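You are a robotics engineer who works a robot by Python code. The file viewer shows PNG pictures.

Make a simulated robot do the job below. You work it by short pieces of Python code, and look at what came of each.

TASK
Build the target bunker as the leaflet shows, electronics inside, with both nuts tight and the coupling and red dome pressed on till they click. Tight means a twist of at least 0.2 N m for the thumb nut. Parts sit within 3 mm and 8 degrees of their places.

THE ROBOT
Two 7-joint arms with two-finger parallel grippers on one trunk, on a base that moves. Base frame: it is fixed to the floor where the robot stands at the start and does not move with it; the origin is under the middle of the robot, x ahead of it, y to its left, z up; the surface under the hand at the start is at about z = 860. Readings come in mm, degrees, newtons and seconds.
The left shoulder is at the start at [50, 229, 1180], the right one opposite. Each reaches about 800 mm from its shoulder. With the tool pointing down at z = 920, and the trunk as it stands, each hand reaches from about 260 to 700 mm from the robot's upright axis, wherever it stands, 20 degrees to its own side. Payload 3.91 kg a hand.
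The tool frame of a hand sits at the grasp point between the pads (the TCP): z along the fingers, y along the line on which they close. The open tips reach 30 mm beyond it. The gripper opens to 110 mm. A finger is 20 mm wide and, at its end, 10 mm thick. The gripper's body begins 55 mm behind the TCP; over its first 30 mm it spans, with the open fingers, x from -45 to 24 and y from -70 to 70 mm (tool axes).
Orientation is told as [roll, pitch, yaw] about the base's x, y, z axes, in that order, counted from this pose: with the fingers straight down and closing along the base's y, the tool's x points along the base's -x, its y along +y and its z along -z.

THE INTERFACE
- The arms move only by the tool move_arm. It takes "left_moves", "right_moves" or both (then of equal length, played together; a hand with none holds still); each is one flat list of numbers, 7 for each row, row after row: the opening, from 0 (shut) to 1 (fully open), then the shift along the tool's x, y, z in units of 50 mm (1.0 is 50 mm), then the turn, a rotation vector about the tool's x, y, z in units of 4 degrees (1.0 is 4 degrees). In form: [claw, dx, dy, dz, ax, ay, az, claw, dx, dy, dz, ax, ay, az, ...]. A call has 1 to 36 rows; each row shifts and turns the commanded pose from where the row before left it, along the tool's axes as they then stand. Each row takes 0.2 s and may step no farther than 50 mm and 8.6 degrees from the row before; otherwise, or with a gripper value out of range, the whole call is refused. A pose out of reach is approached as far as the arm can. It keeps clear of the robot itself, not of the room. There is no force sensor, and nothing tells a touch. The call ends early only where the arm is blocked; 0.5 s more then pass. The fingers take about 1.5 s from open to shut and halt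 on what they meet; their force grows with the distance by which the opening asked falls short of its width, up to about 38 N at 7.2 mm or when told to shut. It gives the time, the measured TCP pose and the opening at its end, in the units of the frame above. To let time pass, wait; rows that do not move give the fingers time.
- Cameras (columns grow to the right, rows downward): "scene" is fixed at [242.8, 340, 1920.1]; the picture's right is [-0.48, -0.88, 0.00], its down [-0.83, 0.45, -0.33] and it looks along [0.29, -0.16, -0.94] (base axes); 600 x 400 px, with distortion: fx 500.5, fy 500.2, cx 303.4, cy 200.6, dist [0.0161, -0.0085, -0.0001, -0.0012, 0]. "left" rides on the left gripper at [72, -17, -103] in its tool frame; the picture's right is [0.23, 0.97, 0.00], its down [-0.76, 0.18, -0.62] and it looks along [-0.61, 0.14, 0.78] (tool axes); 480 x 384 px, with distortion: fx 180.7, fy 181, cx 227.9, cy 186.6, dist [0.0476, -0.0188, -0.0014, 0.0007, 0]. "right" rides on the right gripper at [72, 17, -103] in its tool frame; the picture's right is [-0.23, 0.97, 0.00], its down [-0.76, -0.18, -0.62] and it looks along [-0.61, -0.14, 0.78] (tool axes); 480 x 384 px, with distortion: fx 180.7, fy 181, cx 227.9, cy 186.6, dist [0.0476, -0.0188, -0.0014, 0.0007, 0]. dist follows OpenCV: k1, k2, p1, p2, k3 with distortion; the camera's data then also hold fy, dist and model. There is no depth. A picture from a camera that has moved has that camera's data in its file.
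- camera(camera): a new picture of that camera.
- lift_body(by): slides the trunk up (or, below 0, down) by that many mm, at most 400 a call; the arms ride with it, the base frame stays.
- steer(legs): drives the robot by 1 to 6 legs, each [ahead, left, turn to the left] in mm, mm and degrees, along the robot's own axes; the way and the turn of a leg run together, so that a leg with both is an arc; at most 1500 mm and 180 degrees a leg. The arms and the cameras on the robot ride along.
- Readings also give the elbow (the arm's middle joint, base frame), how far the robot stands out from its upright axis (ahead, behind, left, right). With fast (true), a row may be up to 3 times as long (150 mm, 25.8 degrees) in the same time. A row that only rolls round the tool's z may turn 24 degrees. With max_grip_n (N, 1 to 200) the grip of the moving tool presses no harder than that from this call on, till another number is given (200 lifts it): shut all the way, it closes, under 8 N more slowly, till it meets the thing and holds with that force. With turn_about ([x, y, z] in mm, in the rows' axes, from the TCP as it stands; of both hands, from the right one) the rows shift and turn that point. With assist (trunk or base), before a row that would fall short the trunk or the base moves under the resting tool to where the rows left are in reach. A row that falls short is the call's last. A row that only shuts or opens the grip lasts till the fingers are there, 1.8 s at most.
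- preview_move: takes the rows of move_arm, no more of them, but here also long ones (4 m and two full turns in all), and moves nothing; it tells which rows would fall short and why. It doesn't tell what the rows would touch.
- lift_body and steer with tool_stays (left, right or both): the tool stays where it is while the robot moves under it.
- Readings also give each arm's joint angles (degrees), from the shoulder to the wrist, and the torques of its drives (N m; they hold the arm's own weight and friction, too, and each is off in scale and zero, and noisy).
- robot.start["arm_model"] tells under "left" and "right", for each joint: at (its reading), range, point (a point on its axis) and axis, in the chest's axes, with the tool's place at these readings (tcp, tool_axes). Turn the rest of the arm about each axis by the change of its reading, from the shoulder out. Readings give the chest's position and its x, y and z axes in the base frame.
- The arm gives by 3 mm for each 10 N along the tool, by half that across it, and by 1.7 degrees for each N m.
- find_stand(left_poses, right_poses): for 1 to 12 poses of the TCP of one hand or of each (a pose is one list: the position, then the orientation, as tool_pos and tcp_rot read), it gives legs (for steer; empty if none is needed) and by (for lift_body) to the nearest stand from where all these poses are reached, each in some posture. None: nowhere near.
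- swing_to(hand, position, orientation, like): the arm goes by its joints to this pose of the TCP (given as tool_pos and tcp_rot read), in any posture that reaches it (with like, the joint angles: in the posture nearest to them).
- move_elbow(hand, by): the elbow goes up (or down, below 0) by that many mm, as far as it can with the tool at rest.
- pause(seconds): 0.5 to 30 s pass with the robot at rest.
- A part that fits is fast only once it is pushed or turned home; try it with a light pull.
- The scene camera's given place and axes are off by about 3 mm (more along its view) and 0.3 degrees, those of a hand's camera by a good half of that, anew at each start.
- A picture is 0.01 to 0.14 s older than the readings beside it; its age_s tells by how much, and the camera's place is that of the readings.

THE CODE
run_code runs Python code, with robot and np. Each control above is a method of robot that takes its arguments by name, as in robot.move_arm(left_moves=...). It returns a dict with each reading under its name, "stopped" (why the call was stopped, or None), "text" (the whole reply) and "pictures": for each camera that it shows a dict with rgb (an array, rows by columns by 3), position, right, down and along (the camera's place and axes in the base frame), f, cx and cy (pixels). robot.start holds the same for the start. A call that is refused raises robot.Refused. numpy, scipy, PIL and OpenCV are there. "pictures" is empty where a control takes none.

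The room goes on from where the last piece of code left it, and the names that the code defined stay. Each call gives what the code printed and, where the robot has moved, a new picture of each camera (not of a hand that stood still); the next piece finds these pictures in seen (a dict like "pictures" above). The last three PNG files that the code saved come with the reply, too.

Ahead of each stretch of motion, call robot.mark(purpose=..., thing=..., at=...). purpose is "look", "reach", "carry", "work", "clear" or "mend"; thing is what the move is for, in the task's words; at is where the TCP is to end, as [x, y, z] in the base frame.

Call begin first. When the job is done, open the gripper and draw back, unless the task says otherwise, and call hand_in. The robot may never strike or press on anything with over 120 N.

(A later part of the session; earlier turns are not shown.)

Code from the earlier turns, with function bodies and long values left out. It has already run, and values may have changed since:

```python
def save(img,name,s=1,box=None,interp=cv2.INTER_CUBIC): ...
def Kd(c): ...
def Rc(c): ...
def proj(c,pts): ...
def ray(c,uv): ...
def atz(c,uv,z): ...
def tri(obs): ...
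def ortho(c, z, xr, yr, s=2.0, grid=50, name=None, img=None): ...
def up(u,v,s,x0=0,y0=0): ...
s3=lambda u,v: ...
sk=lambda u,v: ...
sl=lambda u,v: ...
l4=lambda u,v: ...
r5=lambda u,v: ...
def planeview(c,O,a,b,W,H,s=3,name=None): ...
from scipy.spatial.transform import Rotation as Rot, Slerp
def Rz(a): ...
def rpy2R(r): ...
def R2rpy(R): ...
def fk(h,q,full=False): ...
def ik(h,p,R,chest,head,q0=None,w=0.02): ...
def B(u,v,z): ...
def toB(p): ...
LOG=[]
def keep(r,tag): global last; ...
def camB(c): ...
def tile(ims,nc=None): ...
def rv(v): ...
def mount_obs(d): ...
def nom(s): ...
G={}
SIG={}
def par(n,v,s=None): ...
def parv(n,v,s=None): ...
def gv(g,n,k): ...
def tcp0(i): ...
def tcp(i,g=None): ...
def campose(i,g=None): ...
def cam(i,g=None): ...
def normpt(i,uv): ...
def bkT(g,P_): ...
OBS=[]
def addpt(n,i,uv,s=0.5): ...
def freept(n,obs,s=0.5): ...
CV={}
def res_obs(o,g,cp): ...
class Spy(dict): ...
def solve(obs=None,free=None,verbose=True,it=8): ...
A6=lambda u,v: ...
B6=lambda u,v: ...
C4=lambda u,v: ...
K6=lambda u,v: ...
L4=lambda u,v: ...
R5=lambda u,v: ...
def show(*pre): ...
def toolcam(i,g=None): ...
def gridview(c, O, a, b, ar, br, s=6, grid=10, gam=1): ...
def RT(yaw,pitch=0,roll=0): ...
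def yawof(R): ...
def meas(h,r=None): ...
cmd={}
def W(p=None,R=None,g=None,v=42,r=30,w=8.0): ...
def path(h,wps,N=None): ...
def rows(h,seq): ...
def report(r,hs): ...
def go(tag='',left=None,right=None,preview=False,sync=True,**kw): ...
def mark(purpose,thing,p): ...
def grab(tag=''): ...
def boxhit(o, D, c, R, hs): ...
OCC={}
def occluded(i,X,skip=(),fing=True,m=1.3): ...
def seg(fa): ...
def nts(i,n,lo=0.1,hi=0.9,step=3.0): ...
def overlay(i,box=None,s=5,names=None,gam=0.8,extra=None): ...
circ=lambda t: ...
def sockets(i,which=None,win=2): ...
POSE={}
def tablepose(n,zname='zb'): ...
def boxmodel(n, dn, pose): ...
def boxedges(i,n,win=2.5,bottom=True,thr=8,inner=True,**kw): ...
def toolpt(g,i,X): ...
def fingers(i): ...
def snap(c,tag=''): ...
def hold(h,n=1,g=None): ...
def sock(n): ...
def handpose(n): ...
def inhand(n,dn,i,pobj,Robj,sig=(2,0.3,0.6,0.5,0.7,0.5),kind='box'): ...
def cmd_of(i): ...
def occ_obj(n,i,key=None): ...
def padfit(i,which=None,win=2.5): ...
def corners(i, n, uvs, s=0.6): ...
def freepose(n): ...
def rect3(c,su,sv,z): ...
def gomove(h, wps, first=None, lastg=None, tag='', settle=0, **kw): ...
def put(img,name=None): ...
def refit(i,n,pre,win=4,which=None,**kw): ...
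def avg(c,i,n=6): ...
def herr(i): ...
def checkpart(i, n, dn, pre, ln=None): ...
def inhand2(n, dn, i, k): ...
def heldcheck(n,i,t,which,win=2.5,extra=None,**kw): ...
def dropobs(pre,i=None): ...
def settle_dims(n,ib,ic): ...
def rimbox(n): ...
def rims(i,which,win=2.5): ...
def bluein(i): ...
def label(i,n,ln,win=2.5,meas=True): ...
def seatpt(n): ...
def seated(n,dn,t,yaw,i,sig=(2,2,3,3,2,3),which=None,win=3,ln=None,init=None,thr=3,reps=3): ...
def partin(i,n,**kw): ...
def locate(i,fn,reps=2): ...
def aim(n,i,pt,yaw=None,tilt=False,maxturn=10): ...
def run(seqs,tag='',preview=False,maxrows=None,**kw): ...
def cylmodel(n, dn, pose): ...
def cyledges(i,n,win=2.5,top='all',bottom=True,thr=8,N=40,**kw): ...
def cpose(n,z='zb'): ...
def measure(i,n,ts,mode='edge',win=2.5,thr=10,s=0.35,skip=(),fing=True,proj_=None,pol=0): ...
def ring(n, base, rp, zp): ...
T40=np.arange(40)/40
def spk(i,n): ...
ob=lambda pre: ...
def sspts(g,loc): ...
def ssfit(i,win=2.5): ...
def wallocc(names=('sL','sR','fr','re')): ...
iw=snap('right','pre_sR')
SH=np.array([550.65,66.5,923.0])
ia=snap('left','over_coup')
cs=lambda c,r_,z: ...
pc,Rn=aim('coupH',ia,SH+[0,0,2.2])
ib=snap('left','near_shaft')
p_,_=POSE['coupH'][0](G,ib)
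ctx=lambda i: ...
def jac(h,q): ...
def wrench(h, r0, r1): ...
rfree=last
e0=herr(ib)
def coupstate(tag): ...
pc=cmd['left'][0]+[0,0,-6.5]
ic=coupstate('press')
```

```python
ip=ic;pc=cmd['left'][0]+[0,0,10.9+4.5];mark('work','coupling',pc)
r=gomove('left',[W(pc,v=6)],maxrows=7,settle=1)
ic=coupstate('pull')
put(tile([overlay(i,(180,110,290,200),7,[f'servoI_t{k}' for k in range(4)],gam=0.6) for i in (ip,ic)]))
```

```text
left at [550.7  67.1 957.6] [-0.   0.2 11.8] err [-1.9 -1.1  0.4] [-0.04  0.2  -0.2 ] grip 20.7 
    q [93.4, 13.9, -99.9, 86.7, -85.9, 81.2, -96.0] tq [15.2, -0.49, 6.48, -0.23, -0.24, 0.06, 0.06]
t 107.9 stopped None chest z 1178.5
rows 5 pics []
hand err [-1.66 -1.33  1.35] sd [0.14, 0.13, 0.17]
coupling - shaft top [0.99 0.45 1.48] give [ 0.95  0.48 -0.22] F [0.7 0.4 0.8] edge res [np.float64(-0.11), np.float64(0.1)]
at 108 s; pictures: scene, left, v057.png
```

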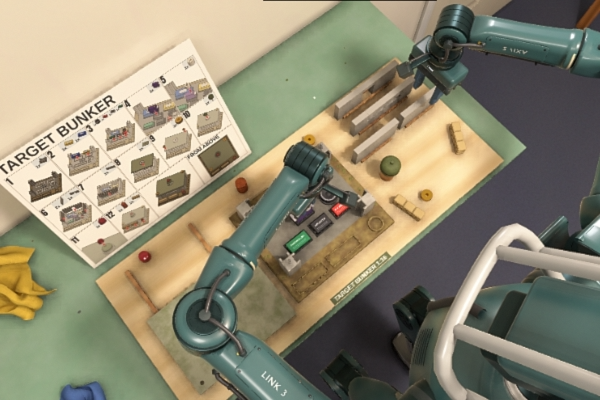

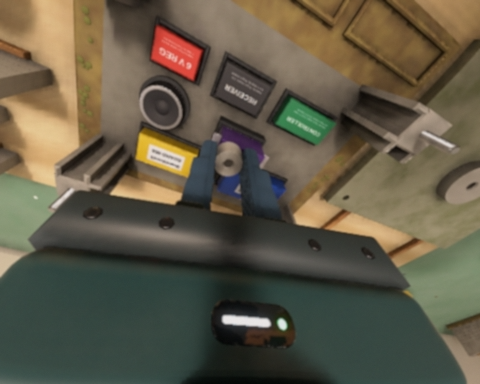

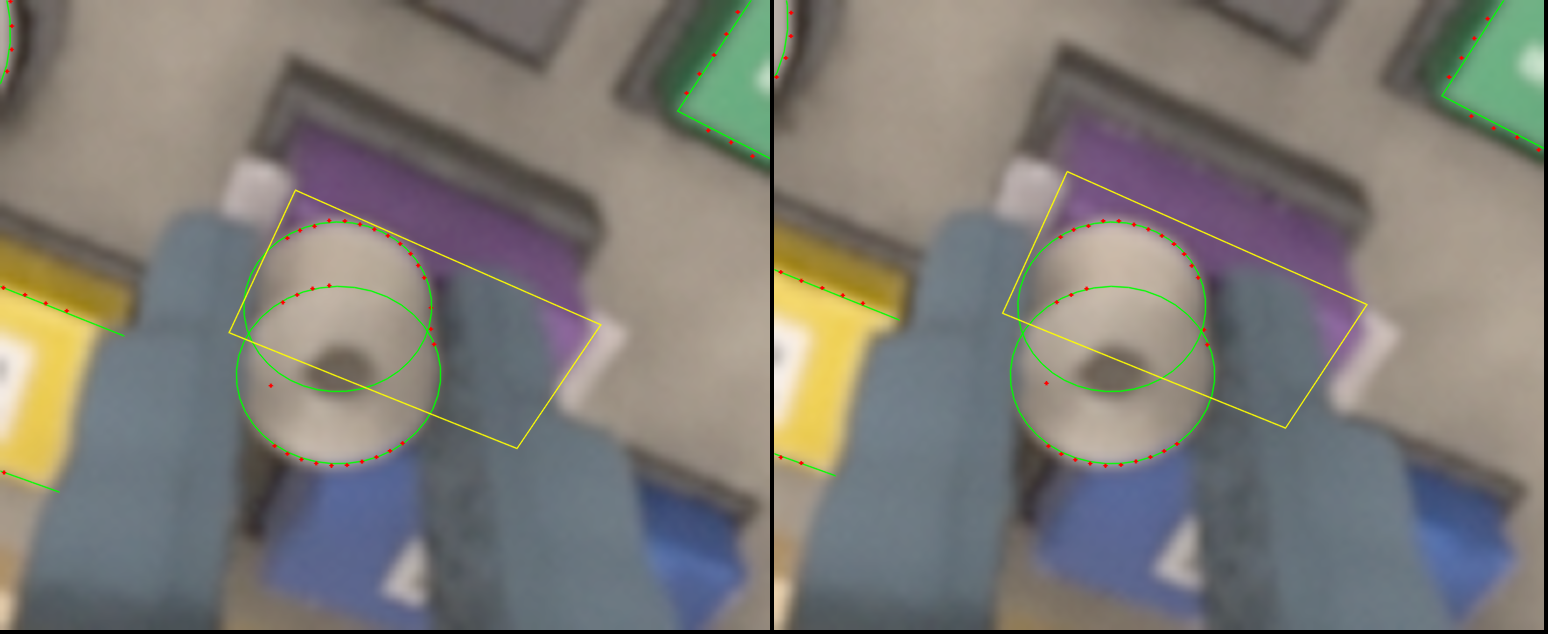

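```python
pc=cmd['left'][0]+[-0.3,-0.3,-5.3];mark('clear','coupling',pc)
r=gomove('left',[W(pc,v=3)],maxrows=7,settle=1,lastg=38)
ic=snap('left','rel_coup')
locate(ic,lambda i:([partin(i,n) for n in ('green','yellow','red')],spk(i,'spkI')))
parv('z_coup',[SH[0]+0.7,SH[1],920,0,0,0],[2,2,2,1,1,0.1]);cylmodel('coupI','d_coup',freepose('z_coup'))
for rep in range(2):
    cyledges(ic,'coupI',2.5,bottom=False,pol=-1);measure(ic,'coupI_b',T40,'edge',2,8,pol=-1,skip=('servo_in',));solve(obs=[o for o in OBS if o['i']==ic],verbose=False,free=['z_coup'])
show('z_coup')
put(overlay(ic,(170,100,300,200),6,[f'servoI_t{k}' for k in range(4)],gam=0.6))
# posts
parv('po',[73.5,103.5,23,8,15.6,943.8],[1,1,1,1,1,1.5]);parv('pc',[1.4,0.9],[1.5,1.5])
def postpts(g,su,sv):
    a,b,w,f,s,z=gv(g,'po',6);h=w/2;q=s/2
    P_=np.array([[h,h],[h,-h-f],[q,-h-f],[q,-h],[-q,-h],[-q,-h-f],[-h,-h-f],[-h,-h],[-h-f,-h],[-h-f,-q],[-h,-q],[-h,q],[-h-f,q],[-h-f,h],[h,h]])
    P_=(P_+[a,b])*[su,sv]+gv(g,'pc',2)
    X=bkT(g,np.c_[P_,np.zeros(len(P_))]);X[:,2]=z;return X
POSTS=dict(FL=(-1,1),FR=(-1,-1),BL=(1,1),BR=(1,-1))
pl=[postpts(G,*s) for s in POSTS.values()]
put(tile([overlay(28,(100,60,220,180),5,extra=pl,gam=0.6),overlay(28,(345,0,480,120),4,extra=pl,gam=0.6),overlay(49,(220,0,350,90),5,extra=pl,gam=0.6),overlay(ic,(330,80,470,190),4,extra=pl,gam=0.6),overlay(ic,(40,130,150,220),5,extra=pl,gam=0.6),overlay(19,(290,100,410,210),5,extra=pl,gam=0.6)],3))
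```

```text
left at [551.3  65.8 952.7] [ 0.2  0.  12. ] err [-1.  -2.   0.8] [ 0.2   0.04 -0.  ] grip 37.7 
    q [92.9, 13.7, -100.3, 86.8, -86.6, 80.6, -95.6] tq [14.63, -0.17, 6.85, -0.03, 0.03, 0.04, 0.03]
t 109.4 stopped None chest z 1178.5
rows 6 pics []
hand err [-1.88 -1.98  0.57] sd [0.13, 0.12, 0.16]
z_coup [551.48, 66.5, 920.28, 0.48, 0.08, 0.0] +- [0.49, 0.28, 0.95, 0.74, 0.77, 0.1]
at 109 s; pictures: scene, left, v058.png, v059.png
```

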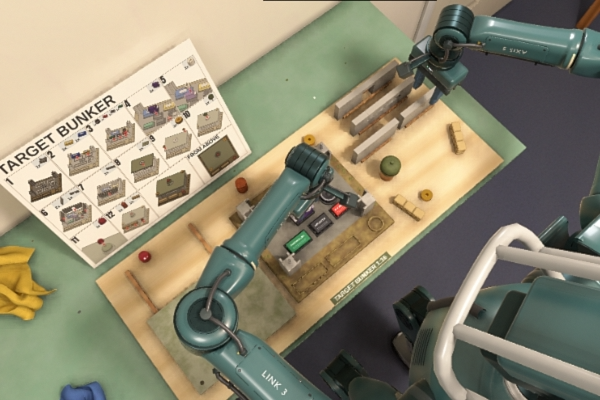

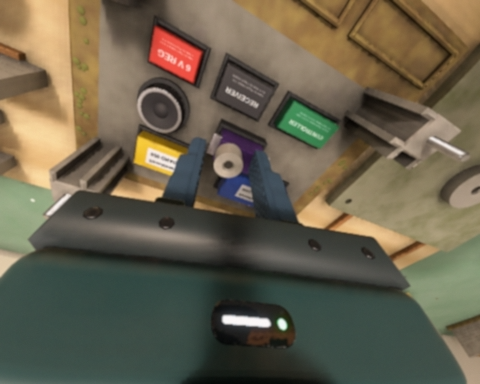

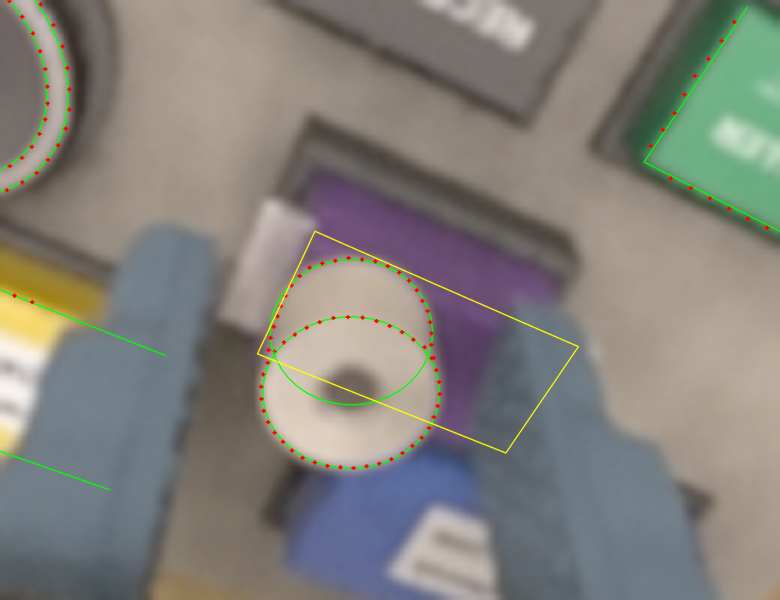

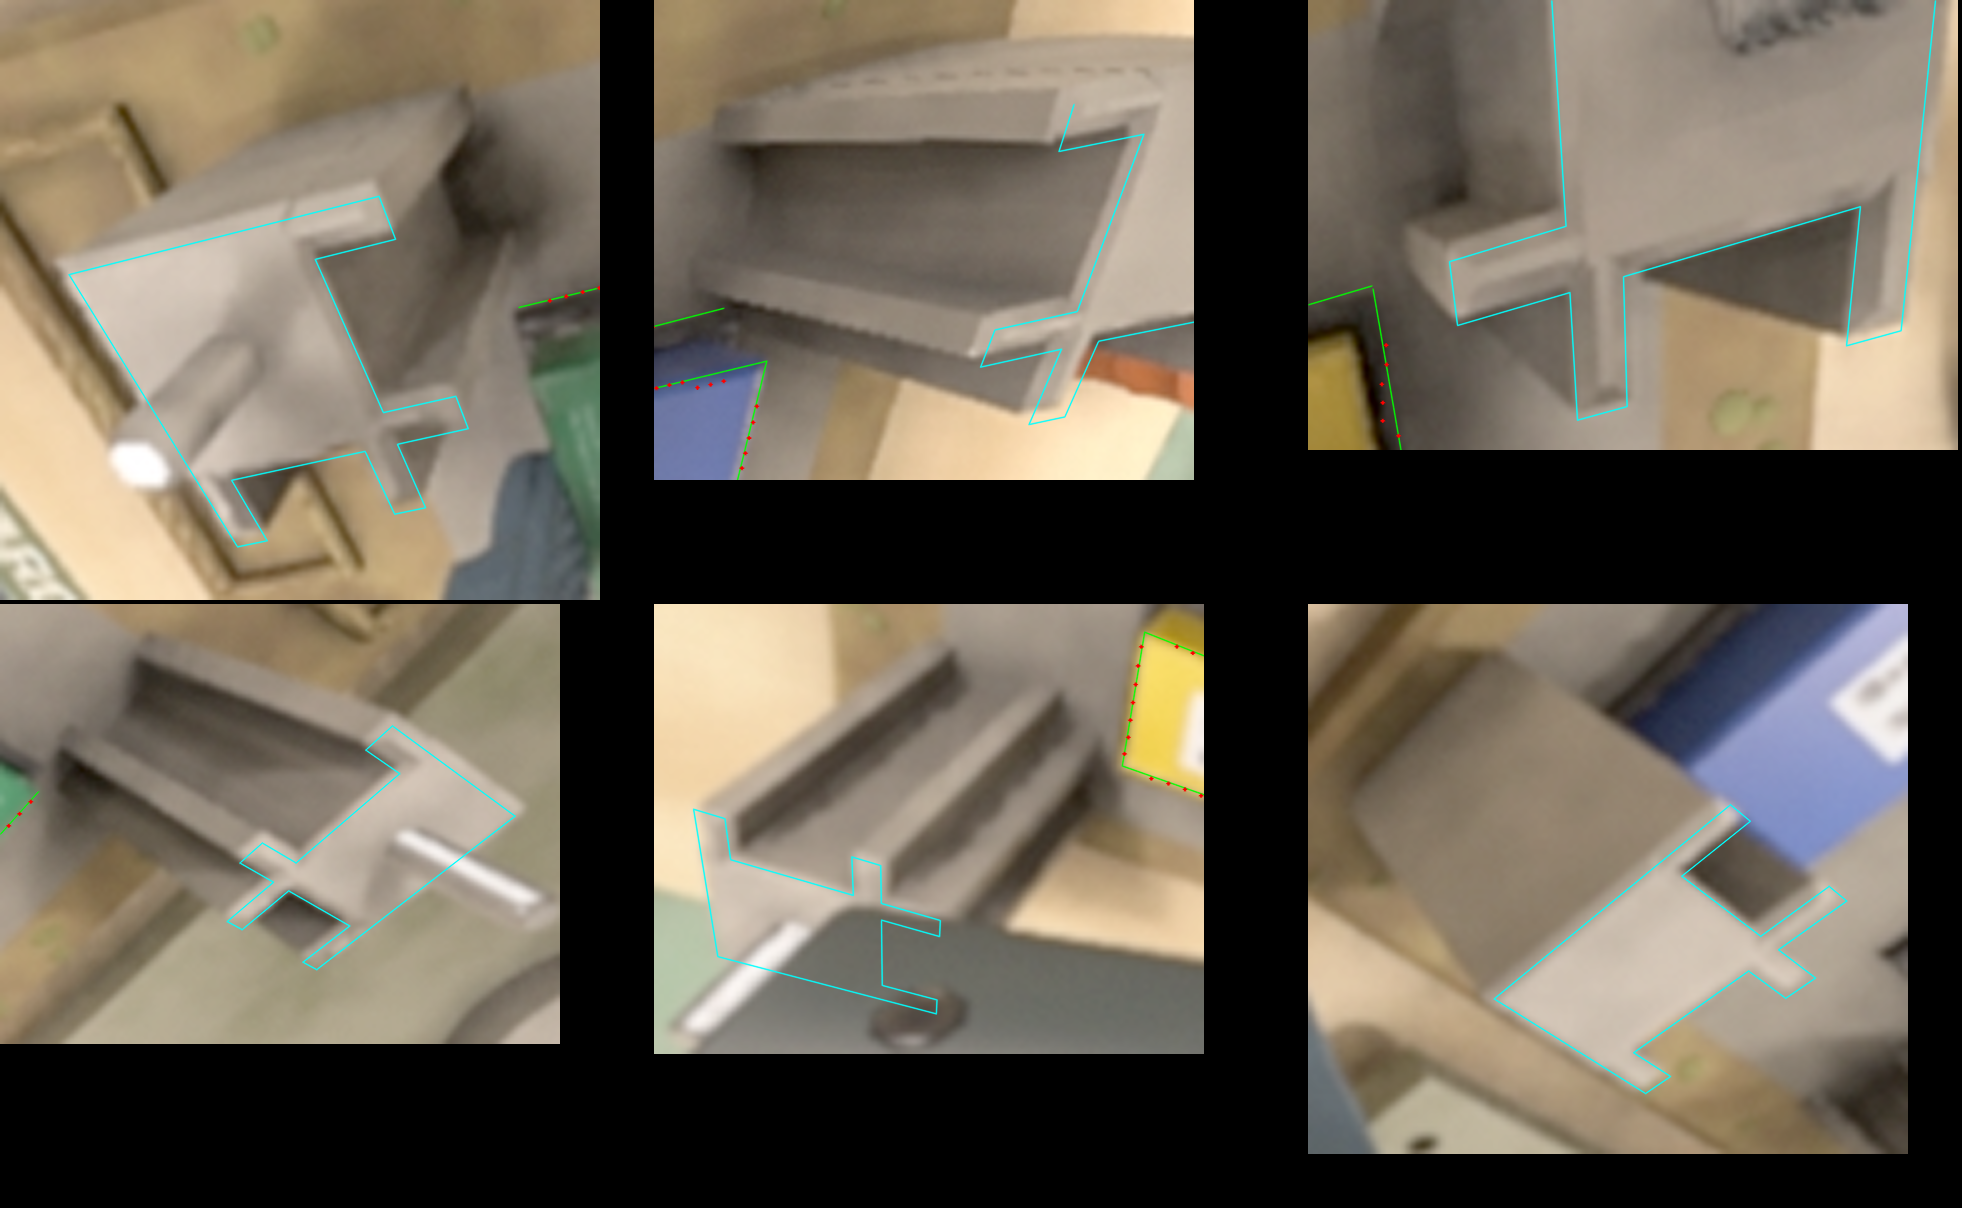

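```python
IC=ic;OCC['coup_in']=((551.4,66.6,928),0,(10,10,8),IC+1,1e9)
PE=[0,1,4,6,7,8,11,13,10,3]
for pn,sg in POSTS.items():
    for k in range(14): CV[f'P{pn}_{k}']=seg(lambda g,i,sg=sg,k=k:postpts(g,*sg)[k:k+2])
def postfit(i,which=POSTS,win=2.5,edges=(0,13,3,10,6,7,1,5,8,12)):
    for pn in which:
        for k in edges:
            nm=f'P{pn}_{k}';a=proj(cam(i),CV[nm](G,np.array([0,1.]),i));L=np.linalg.norm(a[1]-a[0])
            if not np.isfinite(L) or L<5: continue
            measure(i,nm,np.linspace(.2,.8,int(np.clip(L/4,2,10))),'edge',win,8,s=0.5 if k not in(3,10) else 0.8,skip=('post'+pn,))
G['po0']=73.8;G['po1']=104;G['po2']=23.5
PI=[2,4,19,28,29,48,49,50,54,55,56,57,60,IC]
print([(i,LOG[i]['tag']) for i in PI])
for rep in range(3):
    for i in PI: postfit(i,win=3.5 if rep==0 else 2)
    solve(obs=[o for o in OBS if o['n'][0]=='P'],verbose=False,free=['po','pc'])
show('po','pc');print(bkT(G,[G['pc0'],G['pc1'],0]))
pl=[postpts(G,*s) for s in POSTS.values()]
put(tile([overlay(28,(100,60,220,180),5,gam=0.6),overlay(28,(345,0,480,120),4,gam=0.6),overlay(49,(220,0,350,90),5,gam=0.6),overlay(ic,(330,80,470,190),4,gam=0.6),overlay(56,(0,40,110,130),5,gam=0.6),overlay(19,(290,100,410,210),5,gam=0.6)],3))
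```

```text
[(2, 'start'), (4, 'stand'), (19, 'pre_yellow'), (28, 'over_green'), (29, 'in_green'), (48, 'over_spk'), (49, 'in_spk'), (50, 'rel_spk'), (54, 'over_servo'), (55, 'in_servo'), (56, 'rel_servo'), (57, 'pre_coup'), (60, 'grip_coup'), (66, 'rel_coup')]
po [74.26, 104.24, 23.8, 8.12, 15.6, 942.17] +- [0.03, 0.02, 0.04, 0.03, 1.0, 0.03]
pc [1.17, 0.92] +- [0.02, 0.02]
[551.01401121  66.8154275  881.71030084]
at 109 s; pictures: v060.png
```

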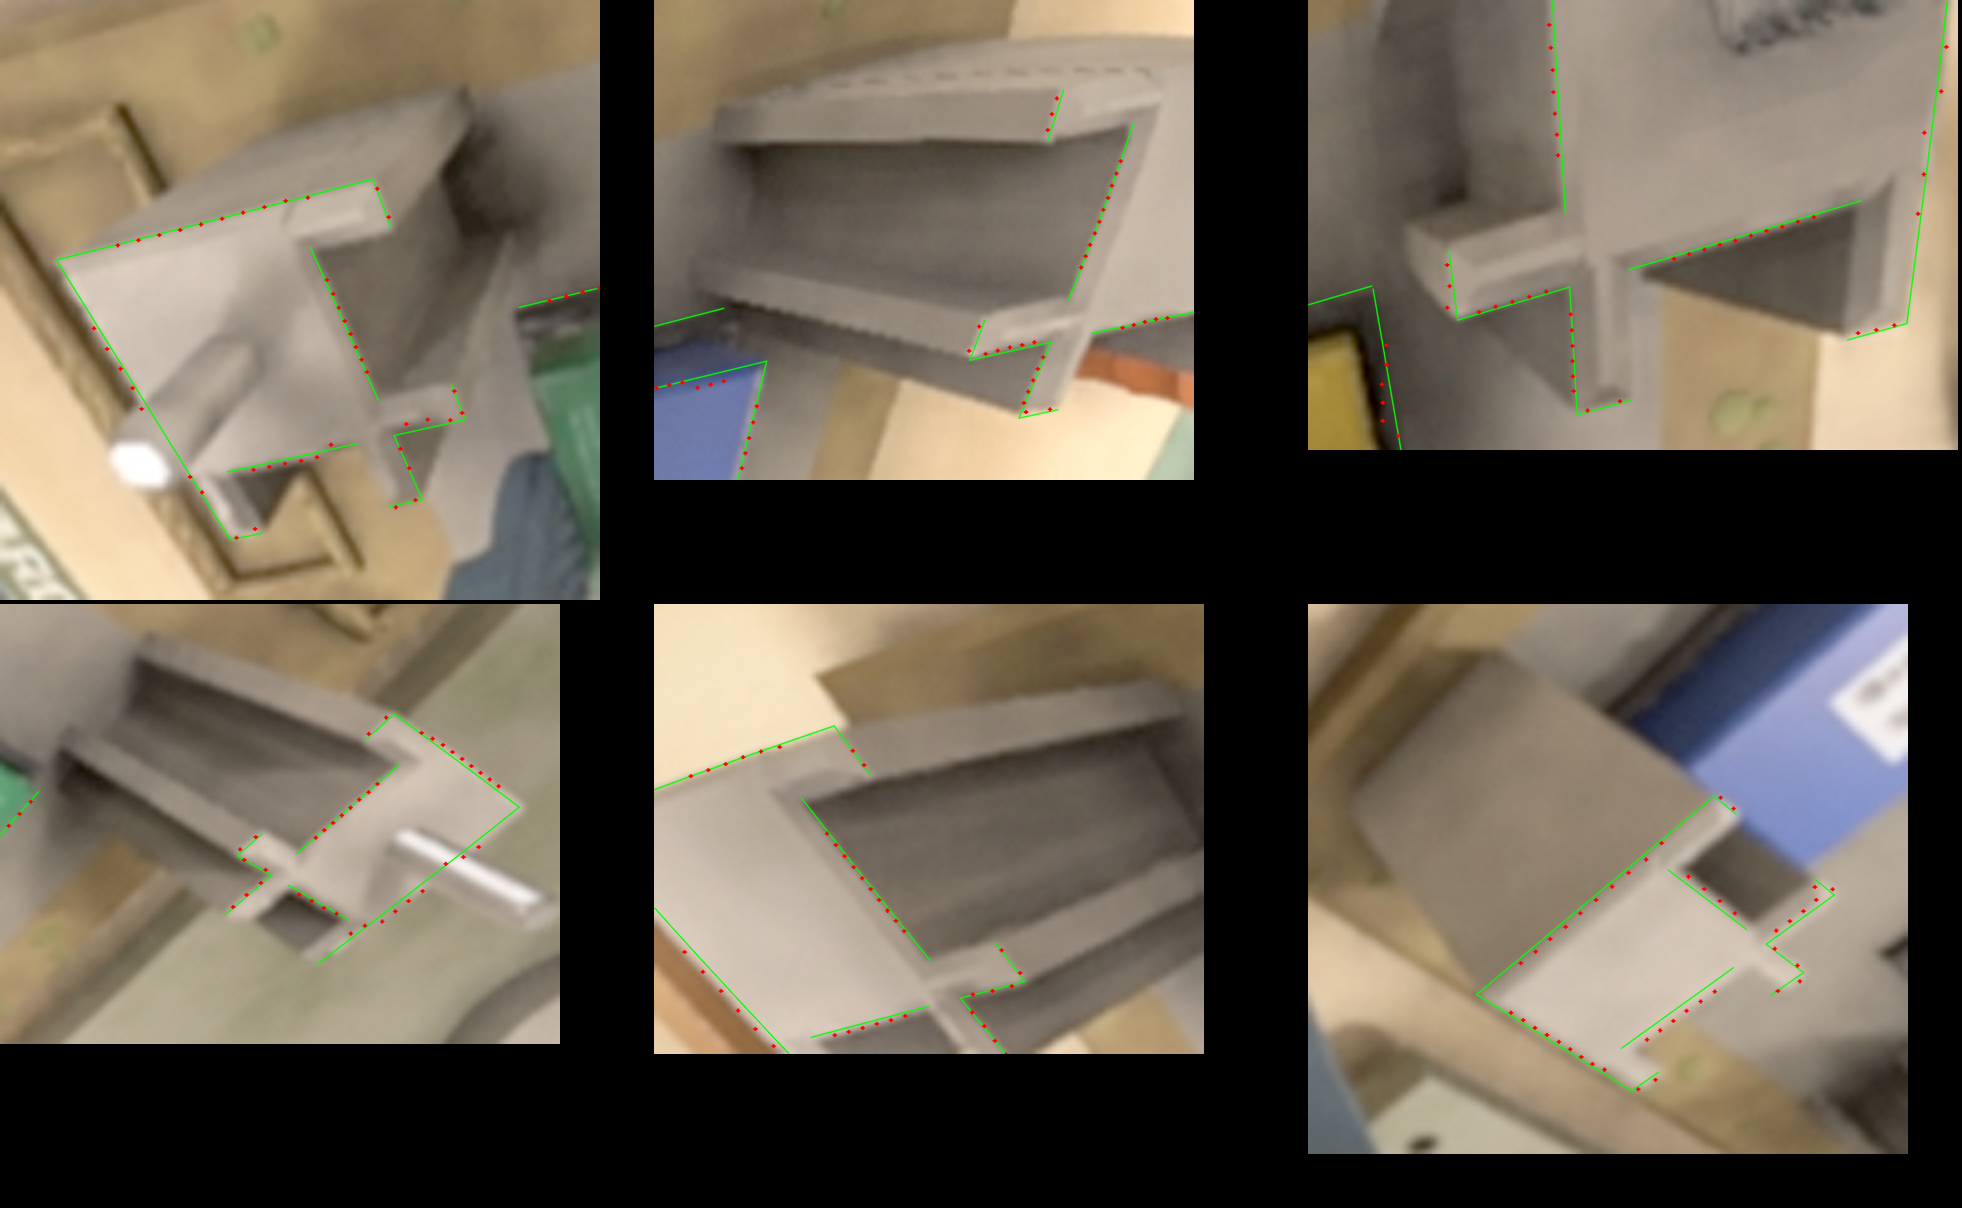

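```python
ZF=882.5
def slot(du,dv): return np.r_[bkT(G,[G['pc0']+du*G['po0'],G['pc1']+dv*G['po1'],0])[:2],ZF]
w=gv(G,'t_sR',3);pg=np.array([w[0],w[1],932])-herr(iw)*0.7;c0=cmd['left'][0]
mark('reach','side wall (the left hand draws clear)',pg)
r=go('at_sR',sync=False,maxrows=18,left=[W(c0+[0,0,75],20,r=45),W([486,410,1030],90,80)],right=[W(pg,-90+w[2],32,v=22)])
ib=snap('right','at_sR');il=snap('left','wait')
def wallgrip(n,dn,ib):
    boxedges(ib,n+'T',3.5,bottom=False,thr=6);rs=solve(obs=[o for o in OBS if o['i']==ib],verbose=False,free=[f'i{ib}_']);e=np.concatenate(rs)
    print(herr(ib),len(e),np.median(abs(e)));ims=[overlay(ib,(150,0,330,215),3)];ic=None
    if len(e)>20 and np.median(abs(e))<0.8 and np.abs(herr(ib)).max()<3:
        r=gomove('right',None,first=0,max_grip_n=200);ic=snap('right','grip_'+n)
        for k in range(6): G[f'i{ic}_{k}']=G[f'i{ib}_{k}']
        inhand2(n,dn,ic,'t_'+n);G[f'h_{n}1']=-0.3;SIG[f'h_{n}1']=(-0.3,0.4);OCC.pop(n+'T')
        for rep in range(2): boxedges(ic,n+'H',3,bottom=False,thr=6);solve(obs=[o for o in OBS if o['i']==ic],verbose=False,free=['h_'+n])
        show('h_'+n);ims.append(overlay(ic,(150,0,330,215),3))
    put(tile(ims));return ic
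ic=wallgrip('sR','d_side',ib)
```

```text
left at [ 484.3  410.5 1031.2] [ 0.2  0.1 89.7] err [-1.7  0.5  1.2] [-0.1  0.2 -0.3] grip 79.8 
    q [103.1, 74.2, -97.6, 112.8, -84.6, 93.3, -51.6] tq [8.85, -1.98, 6.37, -0.18, 0.06, -0.02, 0.05]
right at [ 575.5 -293.7  932. ] [ -0.5  -0.1 -90.6] err [-1.1  0.9 -0.3] [-0.1   0.5  -0.37] grip 31.8 
    q [98.0, 58.1, -112.0, 89.8, -85.3, 75.3, -59.2] tq [11.15, -2.02, 5.89, -0.95, -0.03, -0.05, 0.03]
t 112.6 stopped None chest z 1181.4
rows 12 pics []
[-0.43947857  0.43451922 -0.04179932] 54 0.11112612647235398
right at [ 575.6 -293.6  932.2] [ -0.5  -0.1 -90.6] err [-1.   1.  -0.1] [-0.1   0.5  -0.37] grip 13.3 
    q [98.0, 58.1, -112.0, 89.8, -85.3, 75.3, -59.2] tq [11.24, -1.26, 5.97, -0.83, 0.01, -0.04, 0.09]
t 113.3 stopped None chest z 1181.4
rows 1 pics []
in hand [-0.17  0.5  65.18] [-0.47  0.04 -0.33]
h_sR [-0.35, -0.05, 65.17, -0.09, -0.17, -0.06] +- [0.28, 0.32, 0.54, 0.31, 0.27, 0.22]
at 113 s; pictures: scene, right, left, v061.png
```

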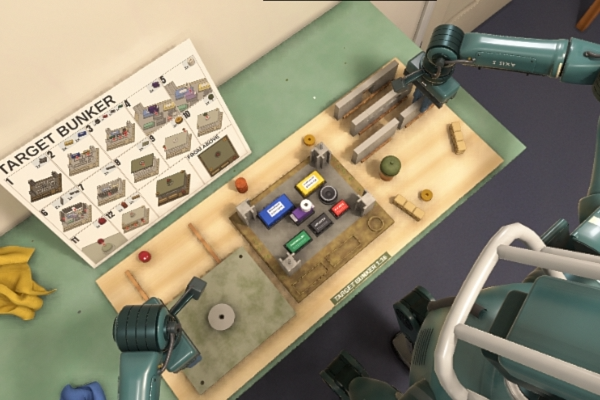

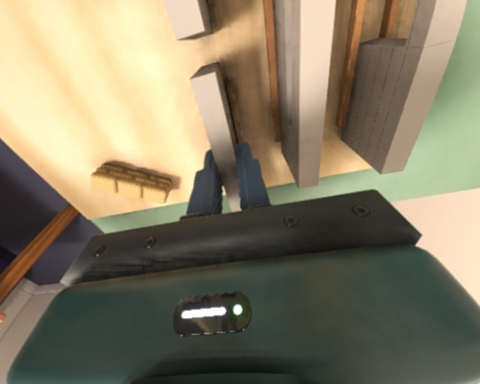

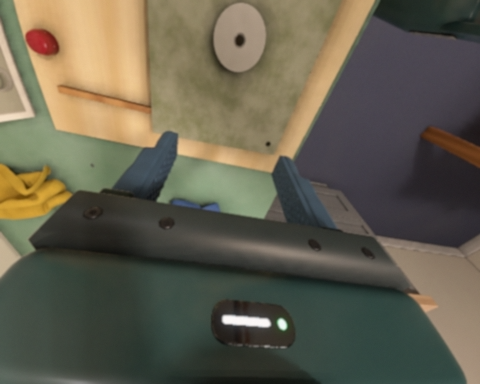

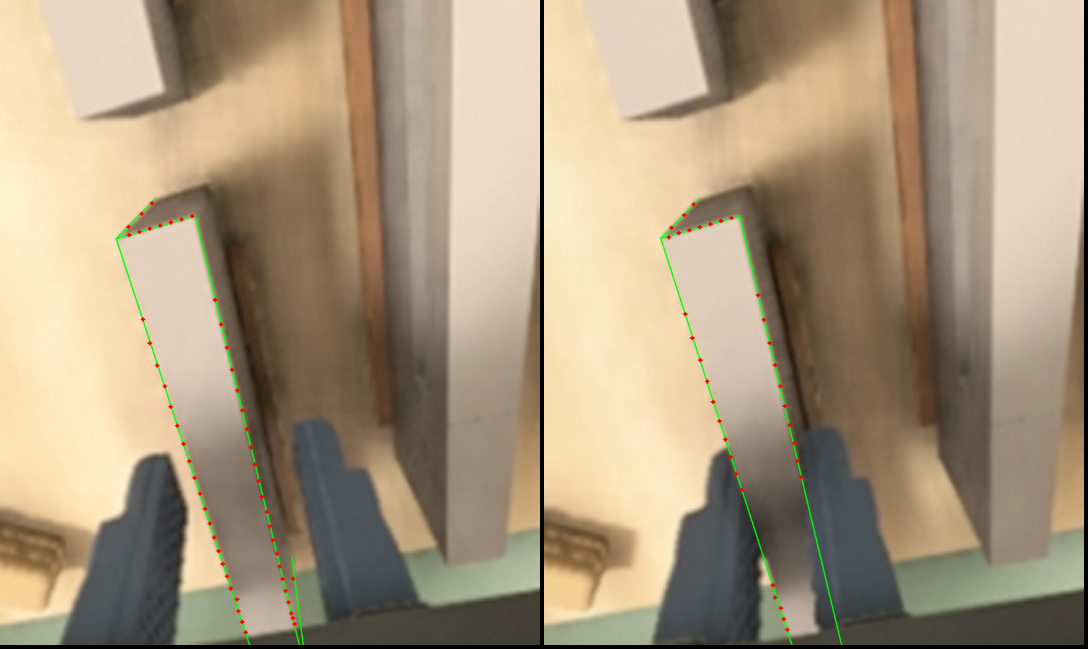

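```python
cmd['right'][1]=tcp(ic)[1].copy()
def wallover(n,t,yaw,zc=1055):
    c0=cmd['right'][0];y0=yawof(cmd['right'][1]);hz=G[f'h_{n}2'];hx=G[f'h_{n}0']
    q=t-RT(yaw)@[hx,0,hz];mark('carry',NAME[n],q)
    mv=[W(c0+[0,0,72],y0,r=1),W([c0[0],c0[1],zc],y0+np.clip(yaw-y0,-10,10),r=45),W([q[0],q[1],zc],yaw,r=25,w=8.5),W(q+[0,0,68],v=20)]
    r=go('over_'+n,right=mv,maxrows=24);i=snap('right','over_'+n);wallstate(n,i,t);return i
NAME=dict(sR='side wall',sL='side wall',re='rear wall',fr='front wall')
def wallstate(n,i,t,fit=True):
    occ_obj(n+'H',i)
    locate(i,lambda i:([partin(i,m) for m in ('blue','green','yellow','red','servo')],spk(i,'spkI'),postfit(i)),3)
    for rep in range(2):
        boxedges(i,n+'H',2.5,bottom=False,thr=6)
        if fit: solve(obs=[o for o in OBS if o['i']==i],verbose=False,free=[f'h_{n}{k}' for k in range(6)])
    p,R=POSE[n+'H'][0](G,i);e=Rot.from_matrix(R@Rz(-np.round(np.degrees(np.arctan2(R[1,0],R[0,0]))/90)*90-G['bk3'])).as_rotvec()
    print('in hand',gv(G,'h_'+n,6).round(2),'wall off by',(p-t).round(2),'turn',np.degrees(e).round(2));return p-t
t=slot(0,1);ia=wallover('sR',t,-0.25)
put(overlay(ia,(60,0,400,215),5,[f'sRH_b{k}' for k in range(4)],gam=0.7))
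```

```text
right at [ 549.1  170.8 1016.1] [ 0.1 -0.2 -0.1] err [-2.  -0.3  0.4] [ 0.1  -0.2   0.15] grip 13.3 
    q [99.6, -7.7, -98.5, 65.9, -77.5, 84.9, -107.5] tq [13.5, 0.95, 5.46, -1.92, 0.0, -0.06, 0.05]
t 117.2 stopped None chest z 1179.7
rows 17 pics []
hand err [-3.46  0.48  1.08] sd [0.15, 0.14, 0.26]
in hand [-1.600e-01 -4.000e-02  6.511e+01 -8.000e-02 -2.000e-02 -1.000e-01] wall off by [-3.5   0.49 69.14] turn [ 0.12 -0.16  0.26]
at 117 s; pictures: scene, right, v062.png
```

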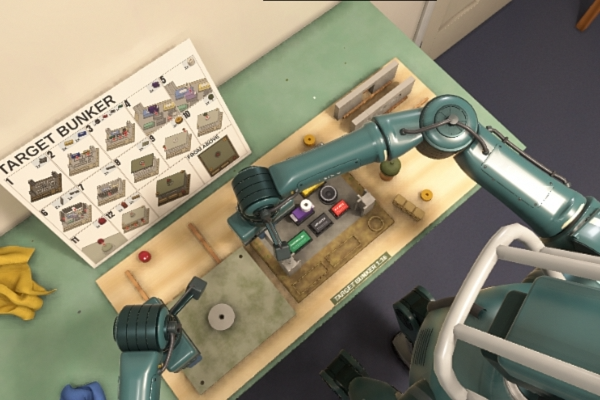

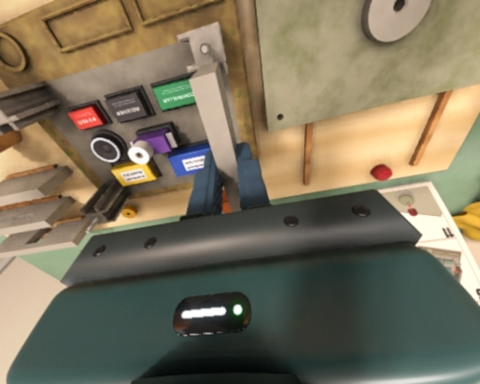

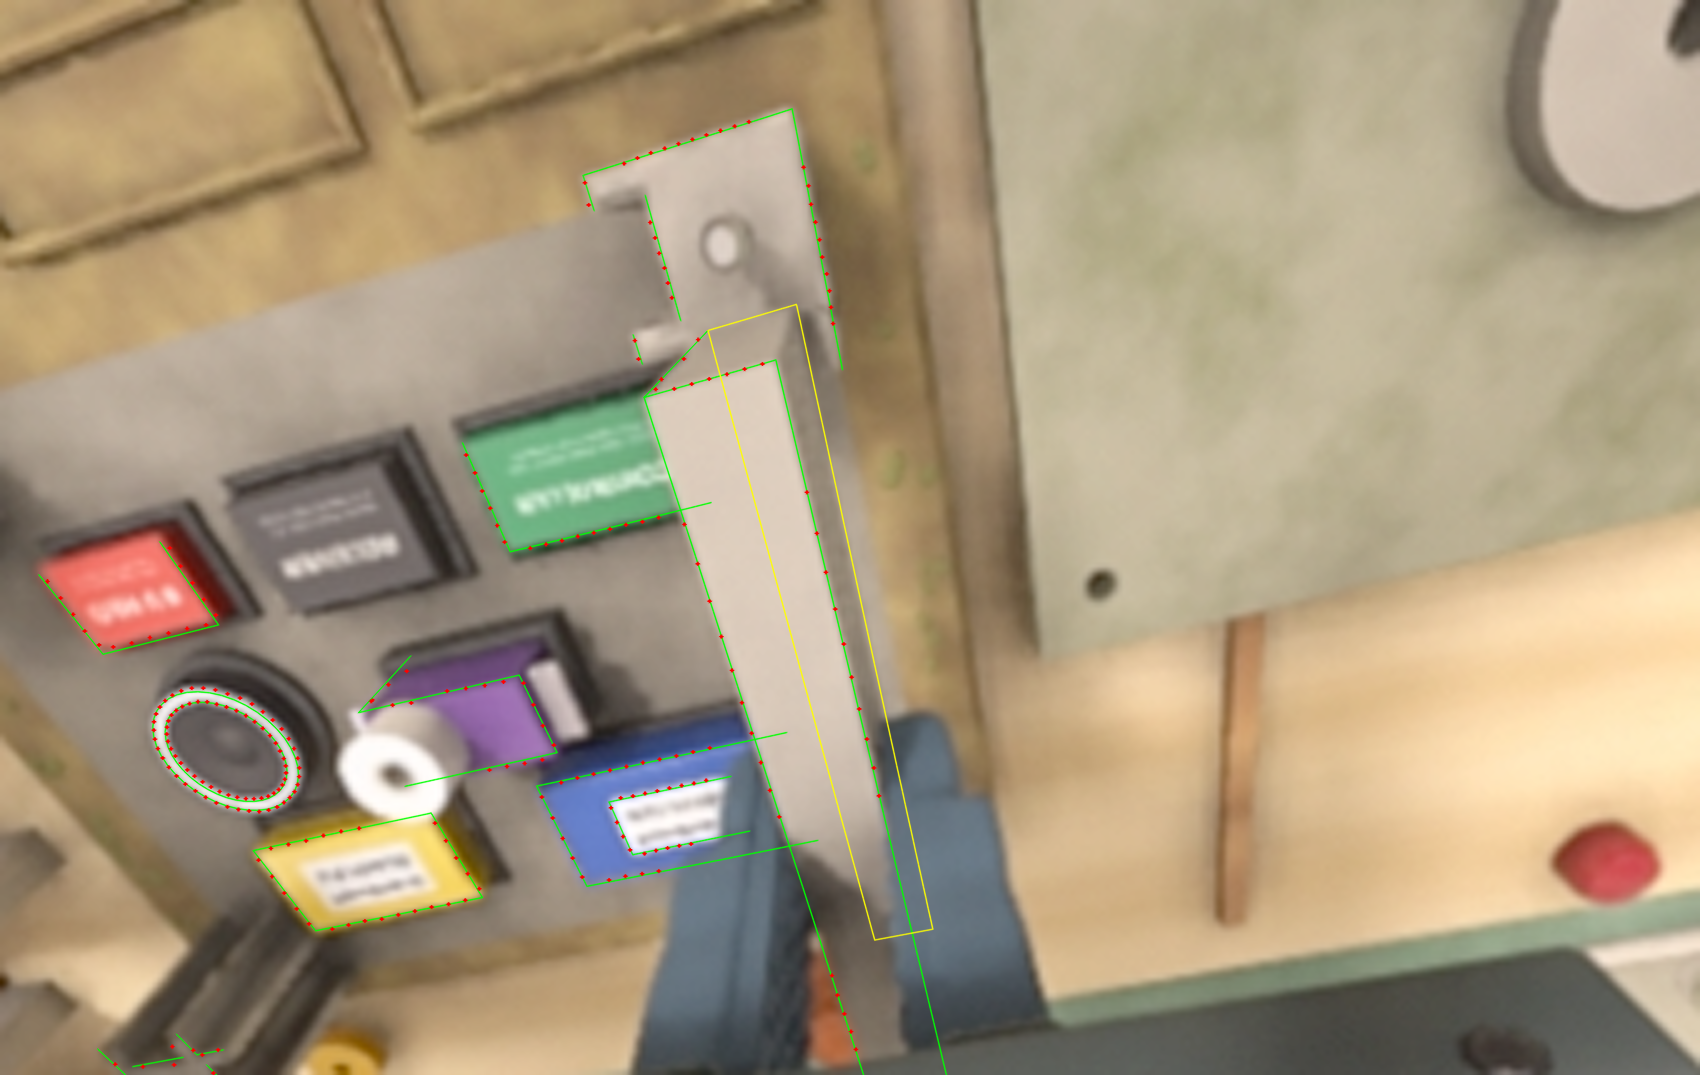

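```python
def wallin(n,ia,t,tol=1.3):
    pc,Rn=aim(n+'H',ia,t+[0,0,62],G['bk3'],tilt=True);mark('carry',NAME[n],pc-[0,0,62])
    r=gomove('right',[W(pc,Rn,v=5)],maxrows=6);ib=snap('right','mouth_'+n);d=wallstate(n,ib,t)
    if np.abs(d[:2]).max()>2.2: put(overlay(ib,(60,0,400,215),4));return ib,False
    pc,Rn=aim(n+'H',ib,t+[0,0,0],G['bk3'],tilt=True)
    r=gomove('right',[W(pc+[0,0,52],Rn,v=5,r=2),W(pc+[0,0,8],v=14,r=2),W(pc,v=5)],maxrows=12);ic=snap('right','in_'+n);d=wallstate(n,ic,t)
    put(overlay(ic,(100,0,400,215),4,gam=0.7));return ic,abs(d[2])<2
ic,ok=wallin('sR',ia,t);print(ok)
```

```text
right at [ 552.8  170.1 1008. ] [ 0.2 -0.2 -0.2] err [-2.  -0.6 -0.5] [ 0.32 -0.36  0.31] grip 13.3 
    q [98.7, -7.8, -99.0, 65.1, -77.9, 84.3, -108.1] tq [13.5, 0.06, 5.54, -1.96, -0.05, -0.17, 0.11]
t 118.1 stopped None chest z 1179.7
rows 3 pics []
hand err [-3.69  0.22  0.51] sd [0.13, 0.13, 0.25]
in hand [ 4.60e-01 -1.00e-01  6.51e+01 -2.00e-02  5.00e-01 -3.00e-02] wall off by [-0.69 -0.2  61.44] turn [0.05 0.39 0.16]
right at [552.8 171.4 948.9] [-0.2 -0.2 -0.7] err [-2.3  0.4  1.8] [-0.03  0.03 -0.03] grip 13.3 
    q [93.0, -8.8, -102.9, 64.1, -81.7, 79.3, -107.4] tq [11.55, -0.97, 4.73, -1.22, 0.0, 0.02, 0.02]
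t 119.9 stopped None chest z 1179.8
rows 8 pics []
hand err [-3.42  0.57  1.56] sd [0.06, 0.08, 0.17]
in hand [-1.700e-01 -6.000e-02  6.501e+01 -4.000e-02  2.300e-01 -9.000e-02] wall off by [ 0.53 -0.04  1.14] turn [-0.35  0.05 -0.28]
True
at 120 s; pictures: scene, right, v063.png
```

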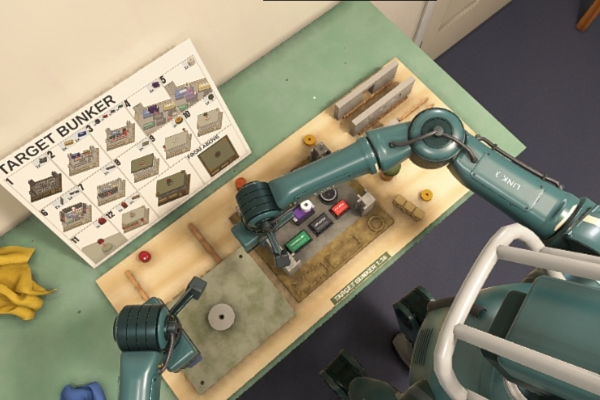

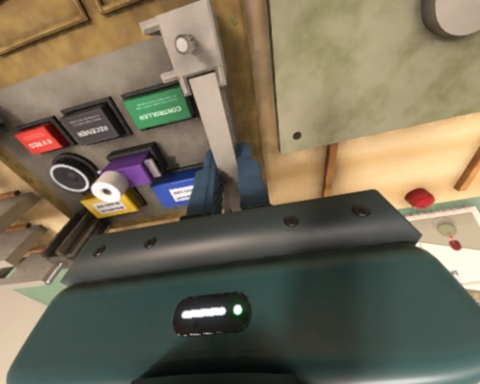

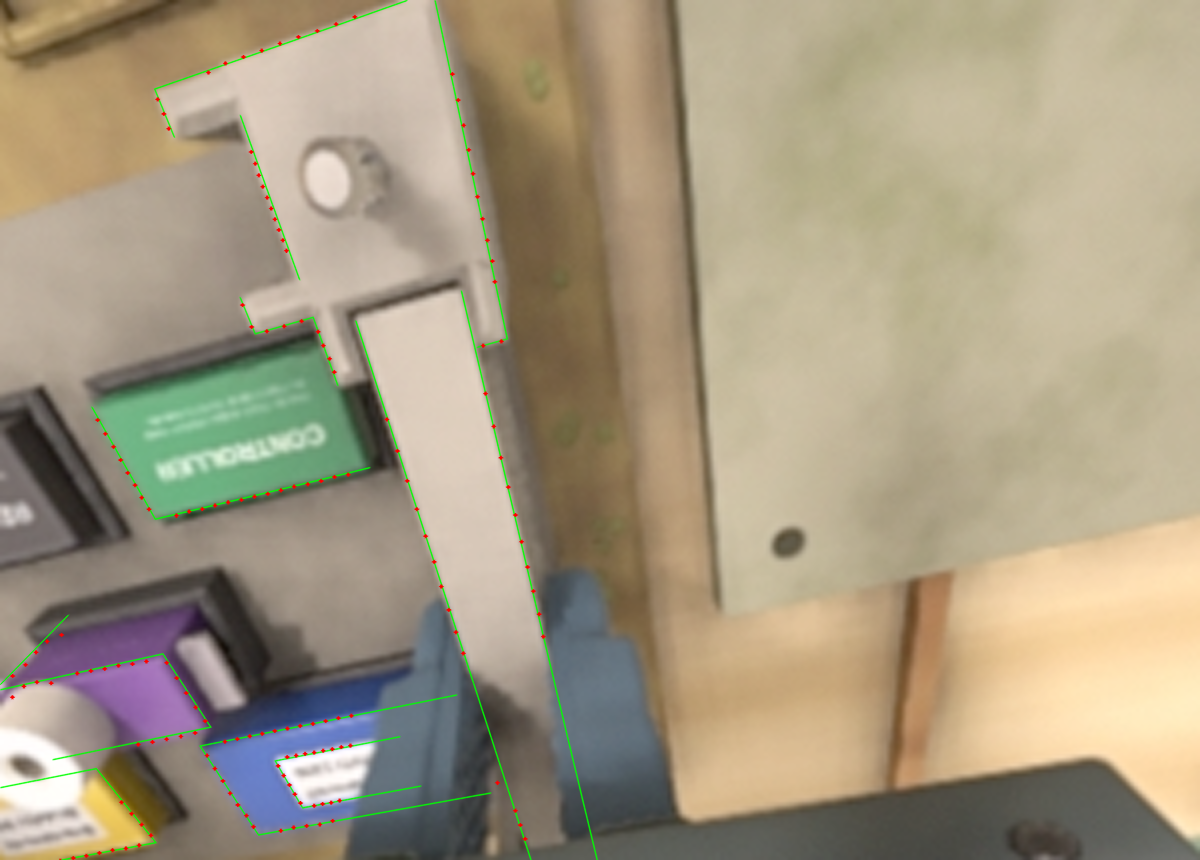

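```python
ZF=883.4
def placedwall(n,t,i):
    p,R=POSE[n+'H'][0](G,i);d=gv(G,POSE[n+'H'][1],3);OCC[n+'_in']=(t+[0,0,30],np.degrees(np.arctan2(R[1,0],R[0,0])),d/2-0.5,i+1,1e9)
def wallpick(n,dn,first=32):
    w=gv(G,'t_'+n,3);c0=cmd['right'][0];y0=yawof(cmd['right'][1]);mark('reach',NAME[n],[w[0],w[1],932])
    r=gomove('right',[W(c0+[0,0,75],y0+np.clip(-90-y0,-8,8),r=30),W([w[0],w[1],1020],-90+w[2]+np.clip(y0+90,-8,8),36,r=35,w=8.5),W([w[0],w[1],975],-90+w[2],v=25)],first=first,maxrows=22)
    ia=snap('right','pre_'+n);boxedges(ia,n+'T',4,bottom=False,thr=6);rs=solve(obs=[o for o in OBS if o['i']==ia],verbose=False,free=[f'i{ia}_'])
    boxedges(ia,n+'T',2.5,bottom=False,thr=6);rs=solve(obs=[o for o in OBS if o['i']==ia],verbose=False,free=[f'i{ia}_']);e=np.concatenate(rs);print(herr(ia),len(e),np.median(abs(e)))
    if len(e)<20 or np.median(abs(e))>0.8: put(overlay(ia,(100,0,400,215),4));return None
    pg=np.array([w[0],w[1],932])-herr(ia)*0.8
    r=gomove('right',[W(pg,None,32,v=22)],maxrows=5);ib=snap('right','at_'+n)
    return wallgrip(n,dn,ib)
placedwall('sR',t,ic);mark('clear','side wall',cmd['right'][0]+[0,0,75])
ic=wallpick('sL','d_side')
```

```text
right at [ 577.  -157.9  974.9] [  0.2  -0.  -89.6] err [ 0.3 -2.  -0.1] [ 0.   -0.2   0.18] grip 36.2 
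    q [102.0, 43.5, -109.6, 96.0, -82.5, 77.9, -40.2] tq [12.36, -1.21, 5.95, -1.13, -0.05, -0.09, 0.09]
t 124.0 stopped None chest z 1182.1
rows 15 pics []
[-0.48483753 -0.37656495  0.04343552] 37 0.24558997781173364
right at [ 575.  -154.4  931.2] [  0.2  -0.  -89.6] err [-2.   1.2 -0.8] [ 0.   -0.2   0.18] grip 32.3 
    q [99.4, 42.2, -113.3, 95.2, -84.4, 72.6, -39.7] tq [12.47, -0.51, 5.87, -0.84, -0.06, -0.09, 0.08]
t 125.4 stopped None chest z 1178.2
rows 4 pics []
[-1.25289294  0.74302717  0.18214636] 36 0.30020225232291153
right at [ 575.  -154.3  931.3] [  0.2  -0.1 -89.6] err [-2.   1.3 -0.7] [-0.1  -0.2   0.18] grip 13.8 
    q [99.4, 42.2, -113.3, 95.2, -84.5, 72.6, -39.6] tq [12.57, -1.59, 5.73, -1.17, -0.03, 0.04, 0.06]
t 126.1 stopped None chest z 1178.1
rows 1 pics []
in hand [-1.06  0.65 65.01] [0.17 0.03 0.27]
h_sL [-1.27, -0.29, 64.9, 0.15, -0.14, 0.13] +- [0.3, 0.31, 0.54, 0.31, 0.28, 0.22]
at 126 s; pictures: scene, right, v064.png
```

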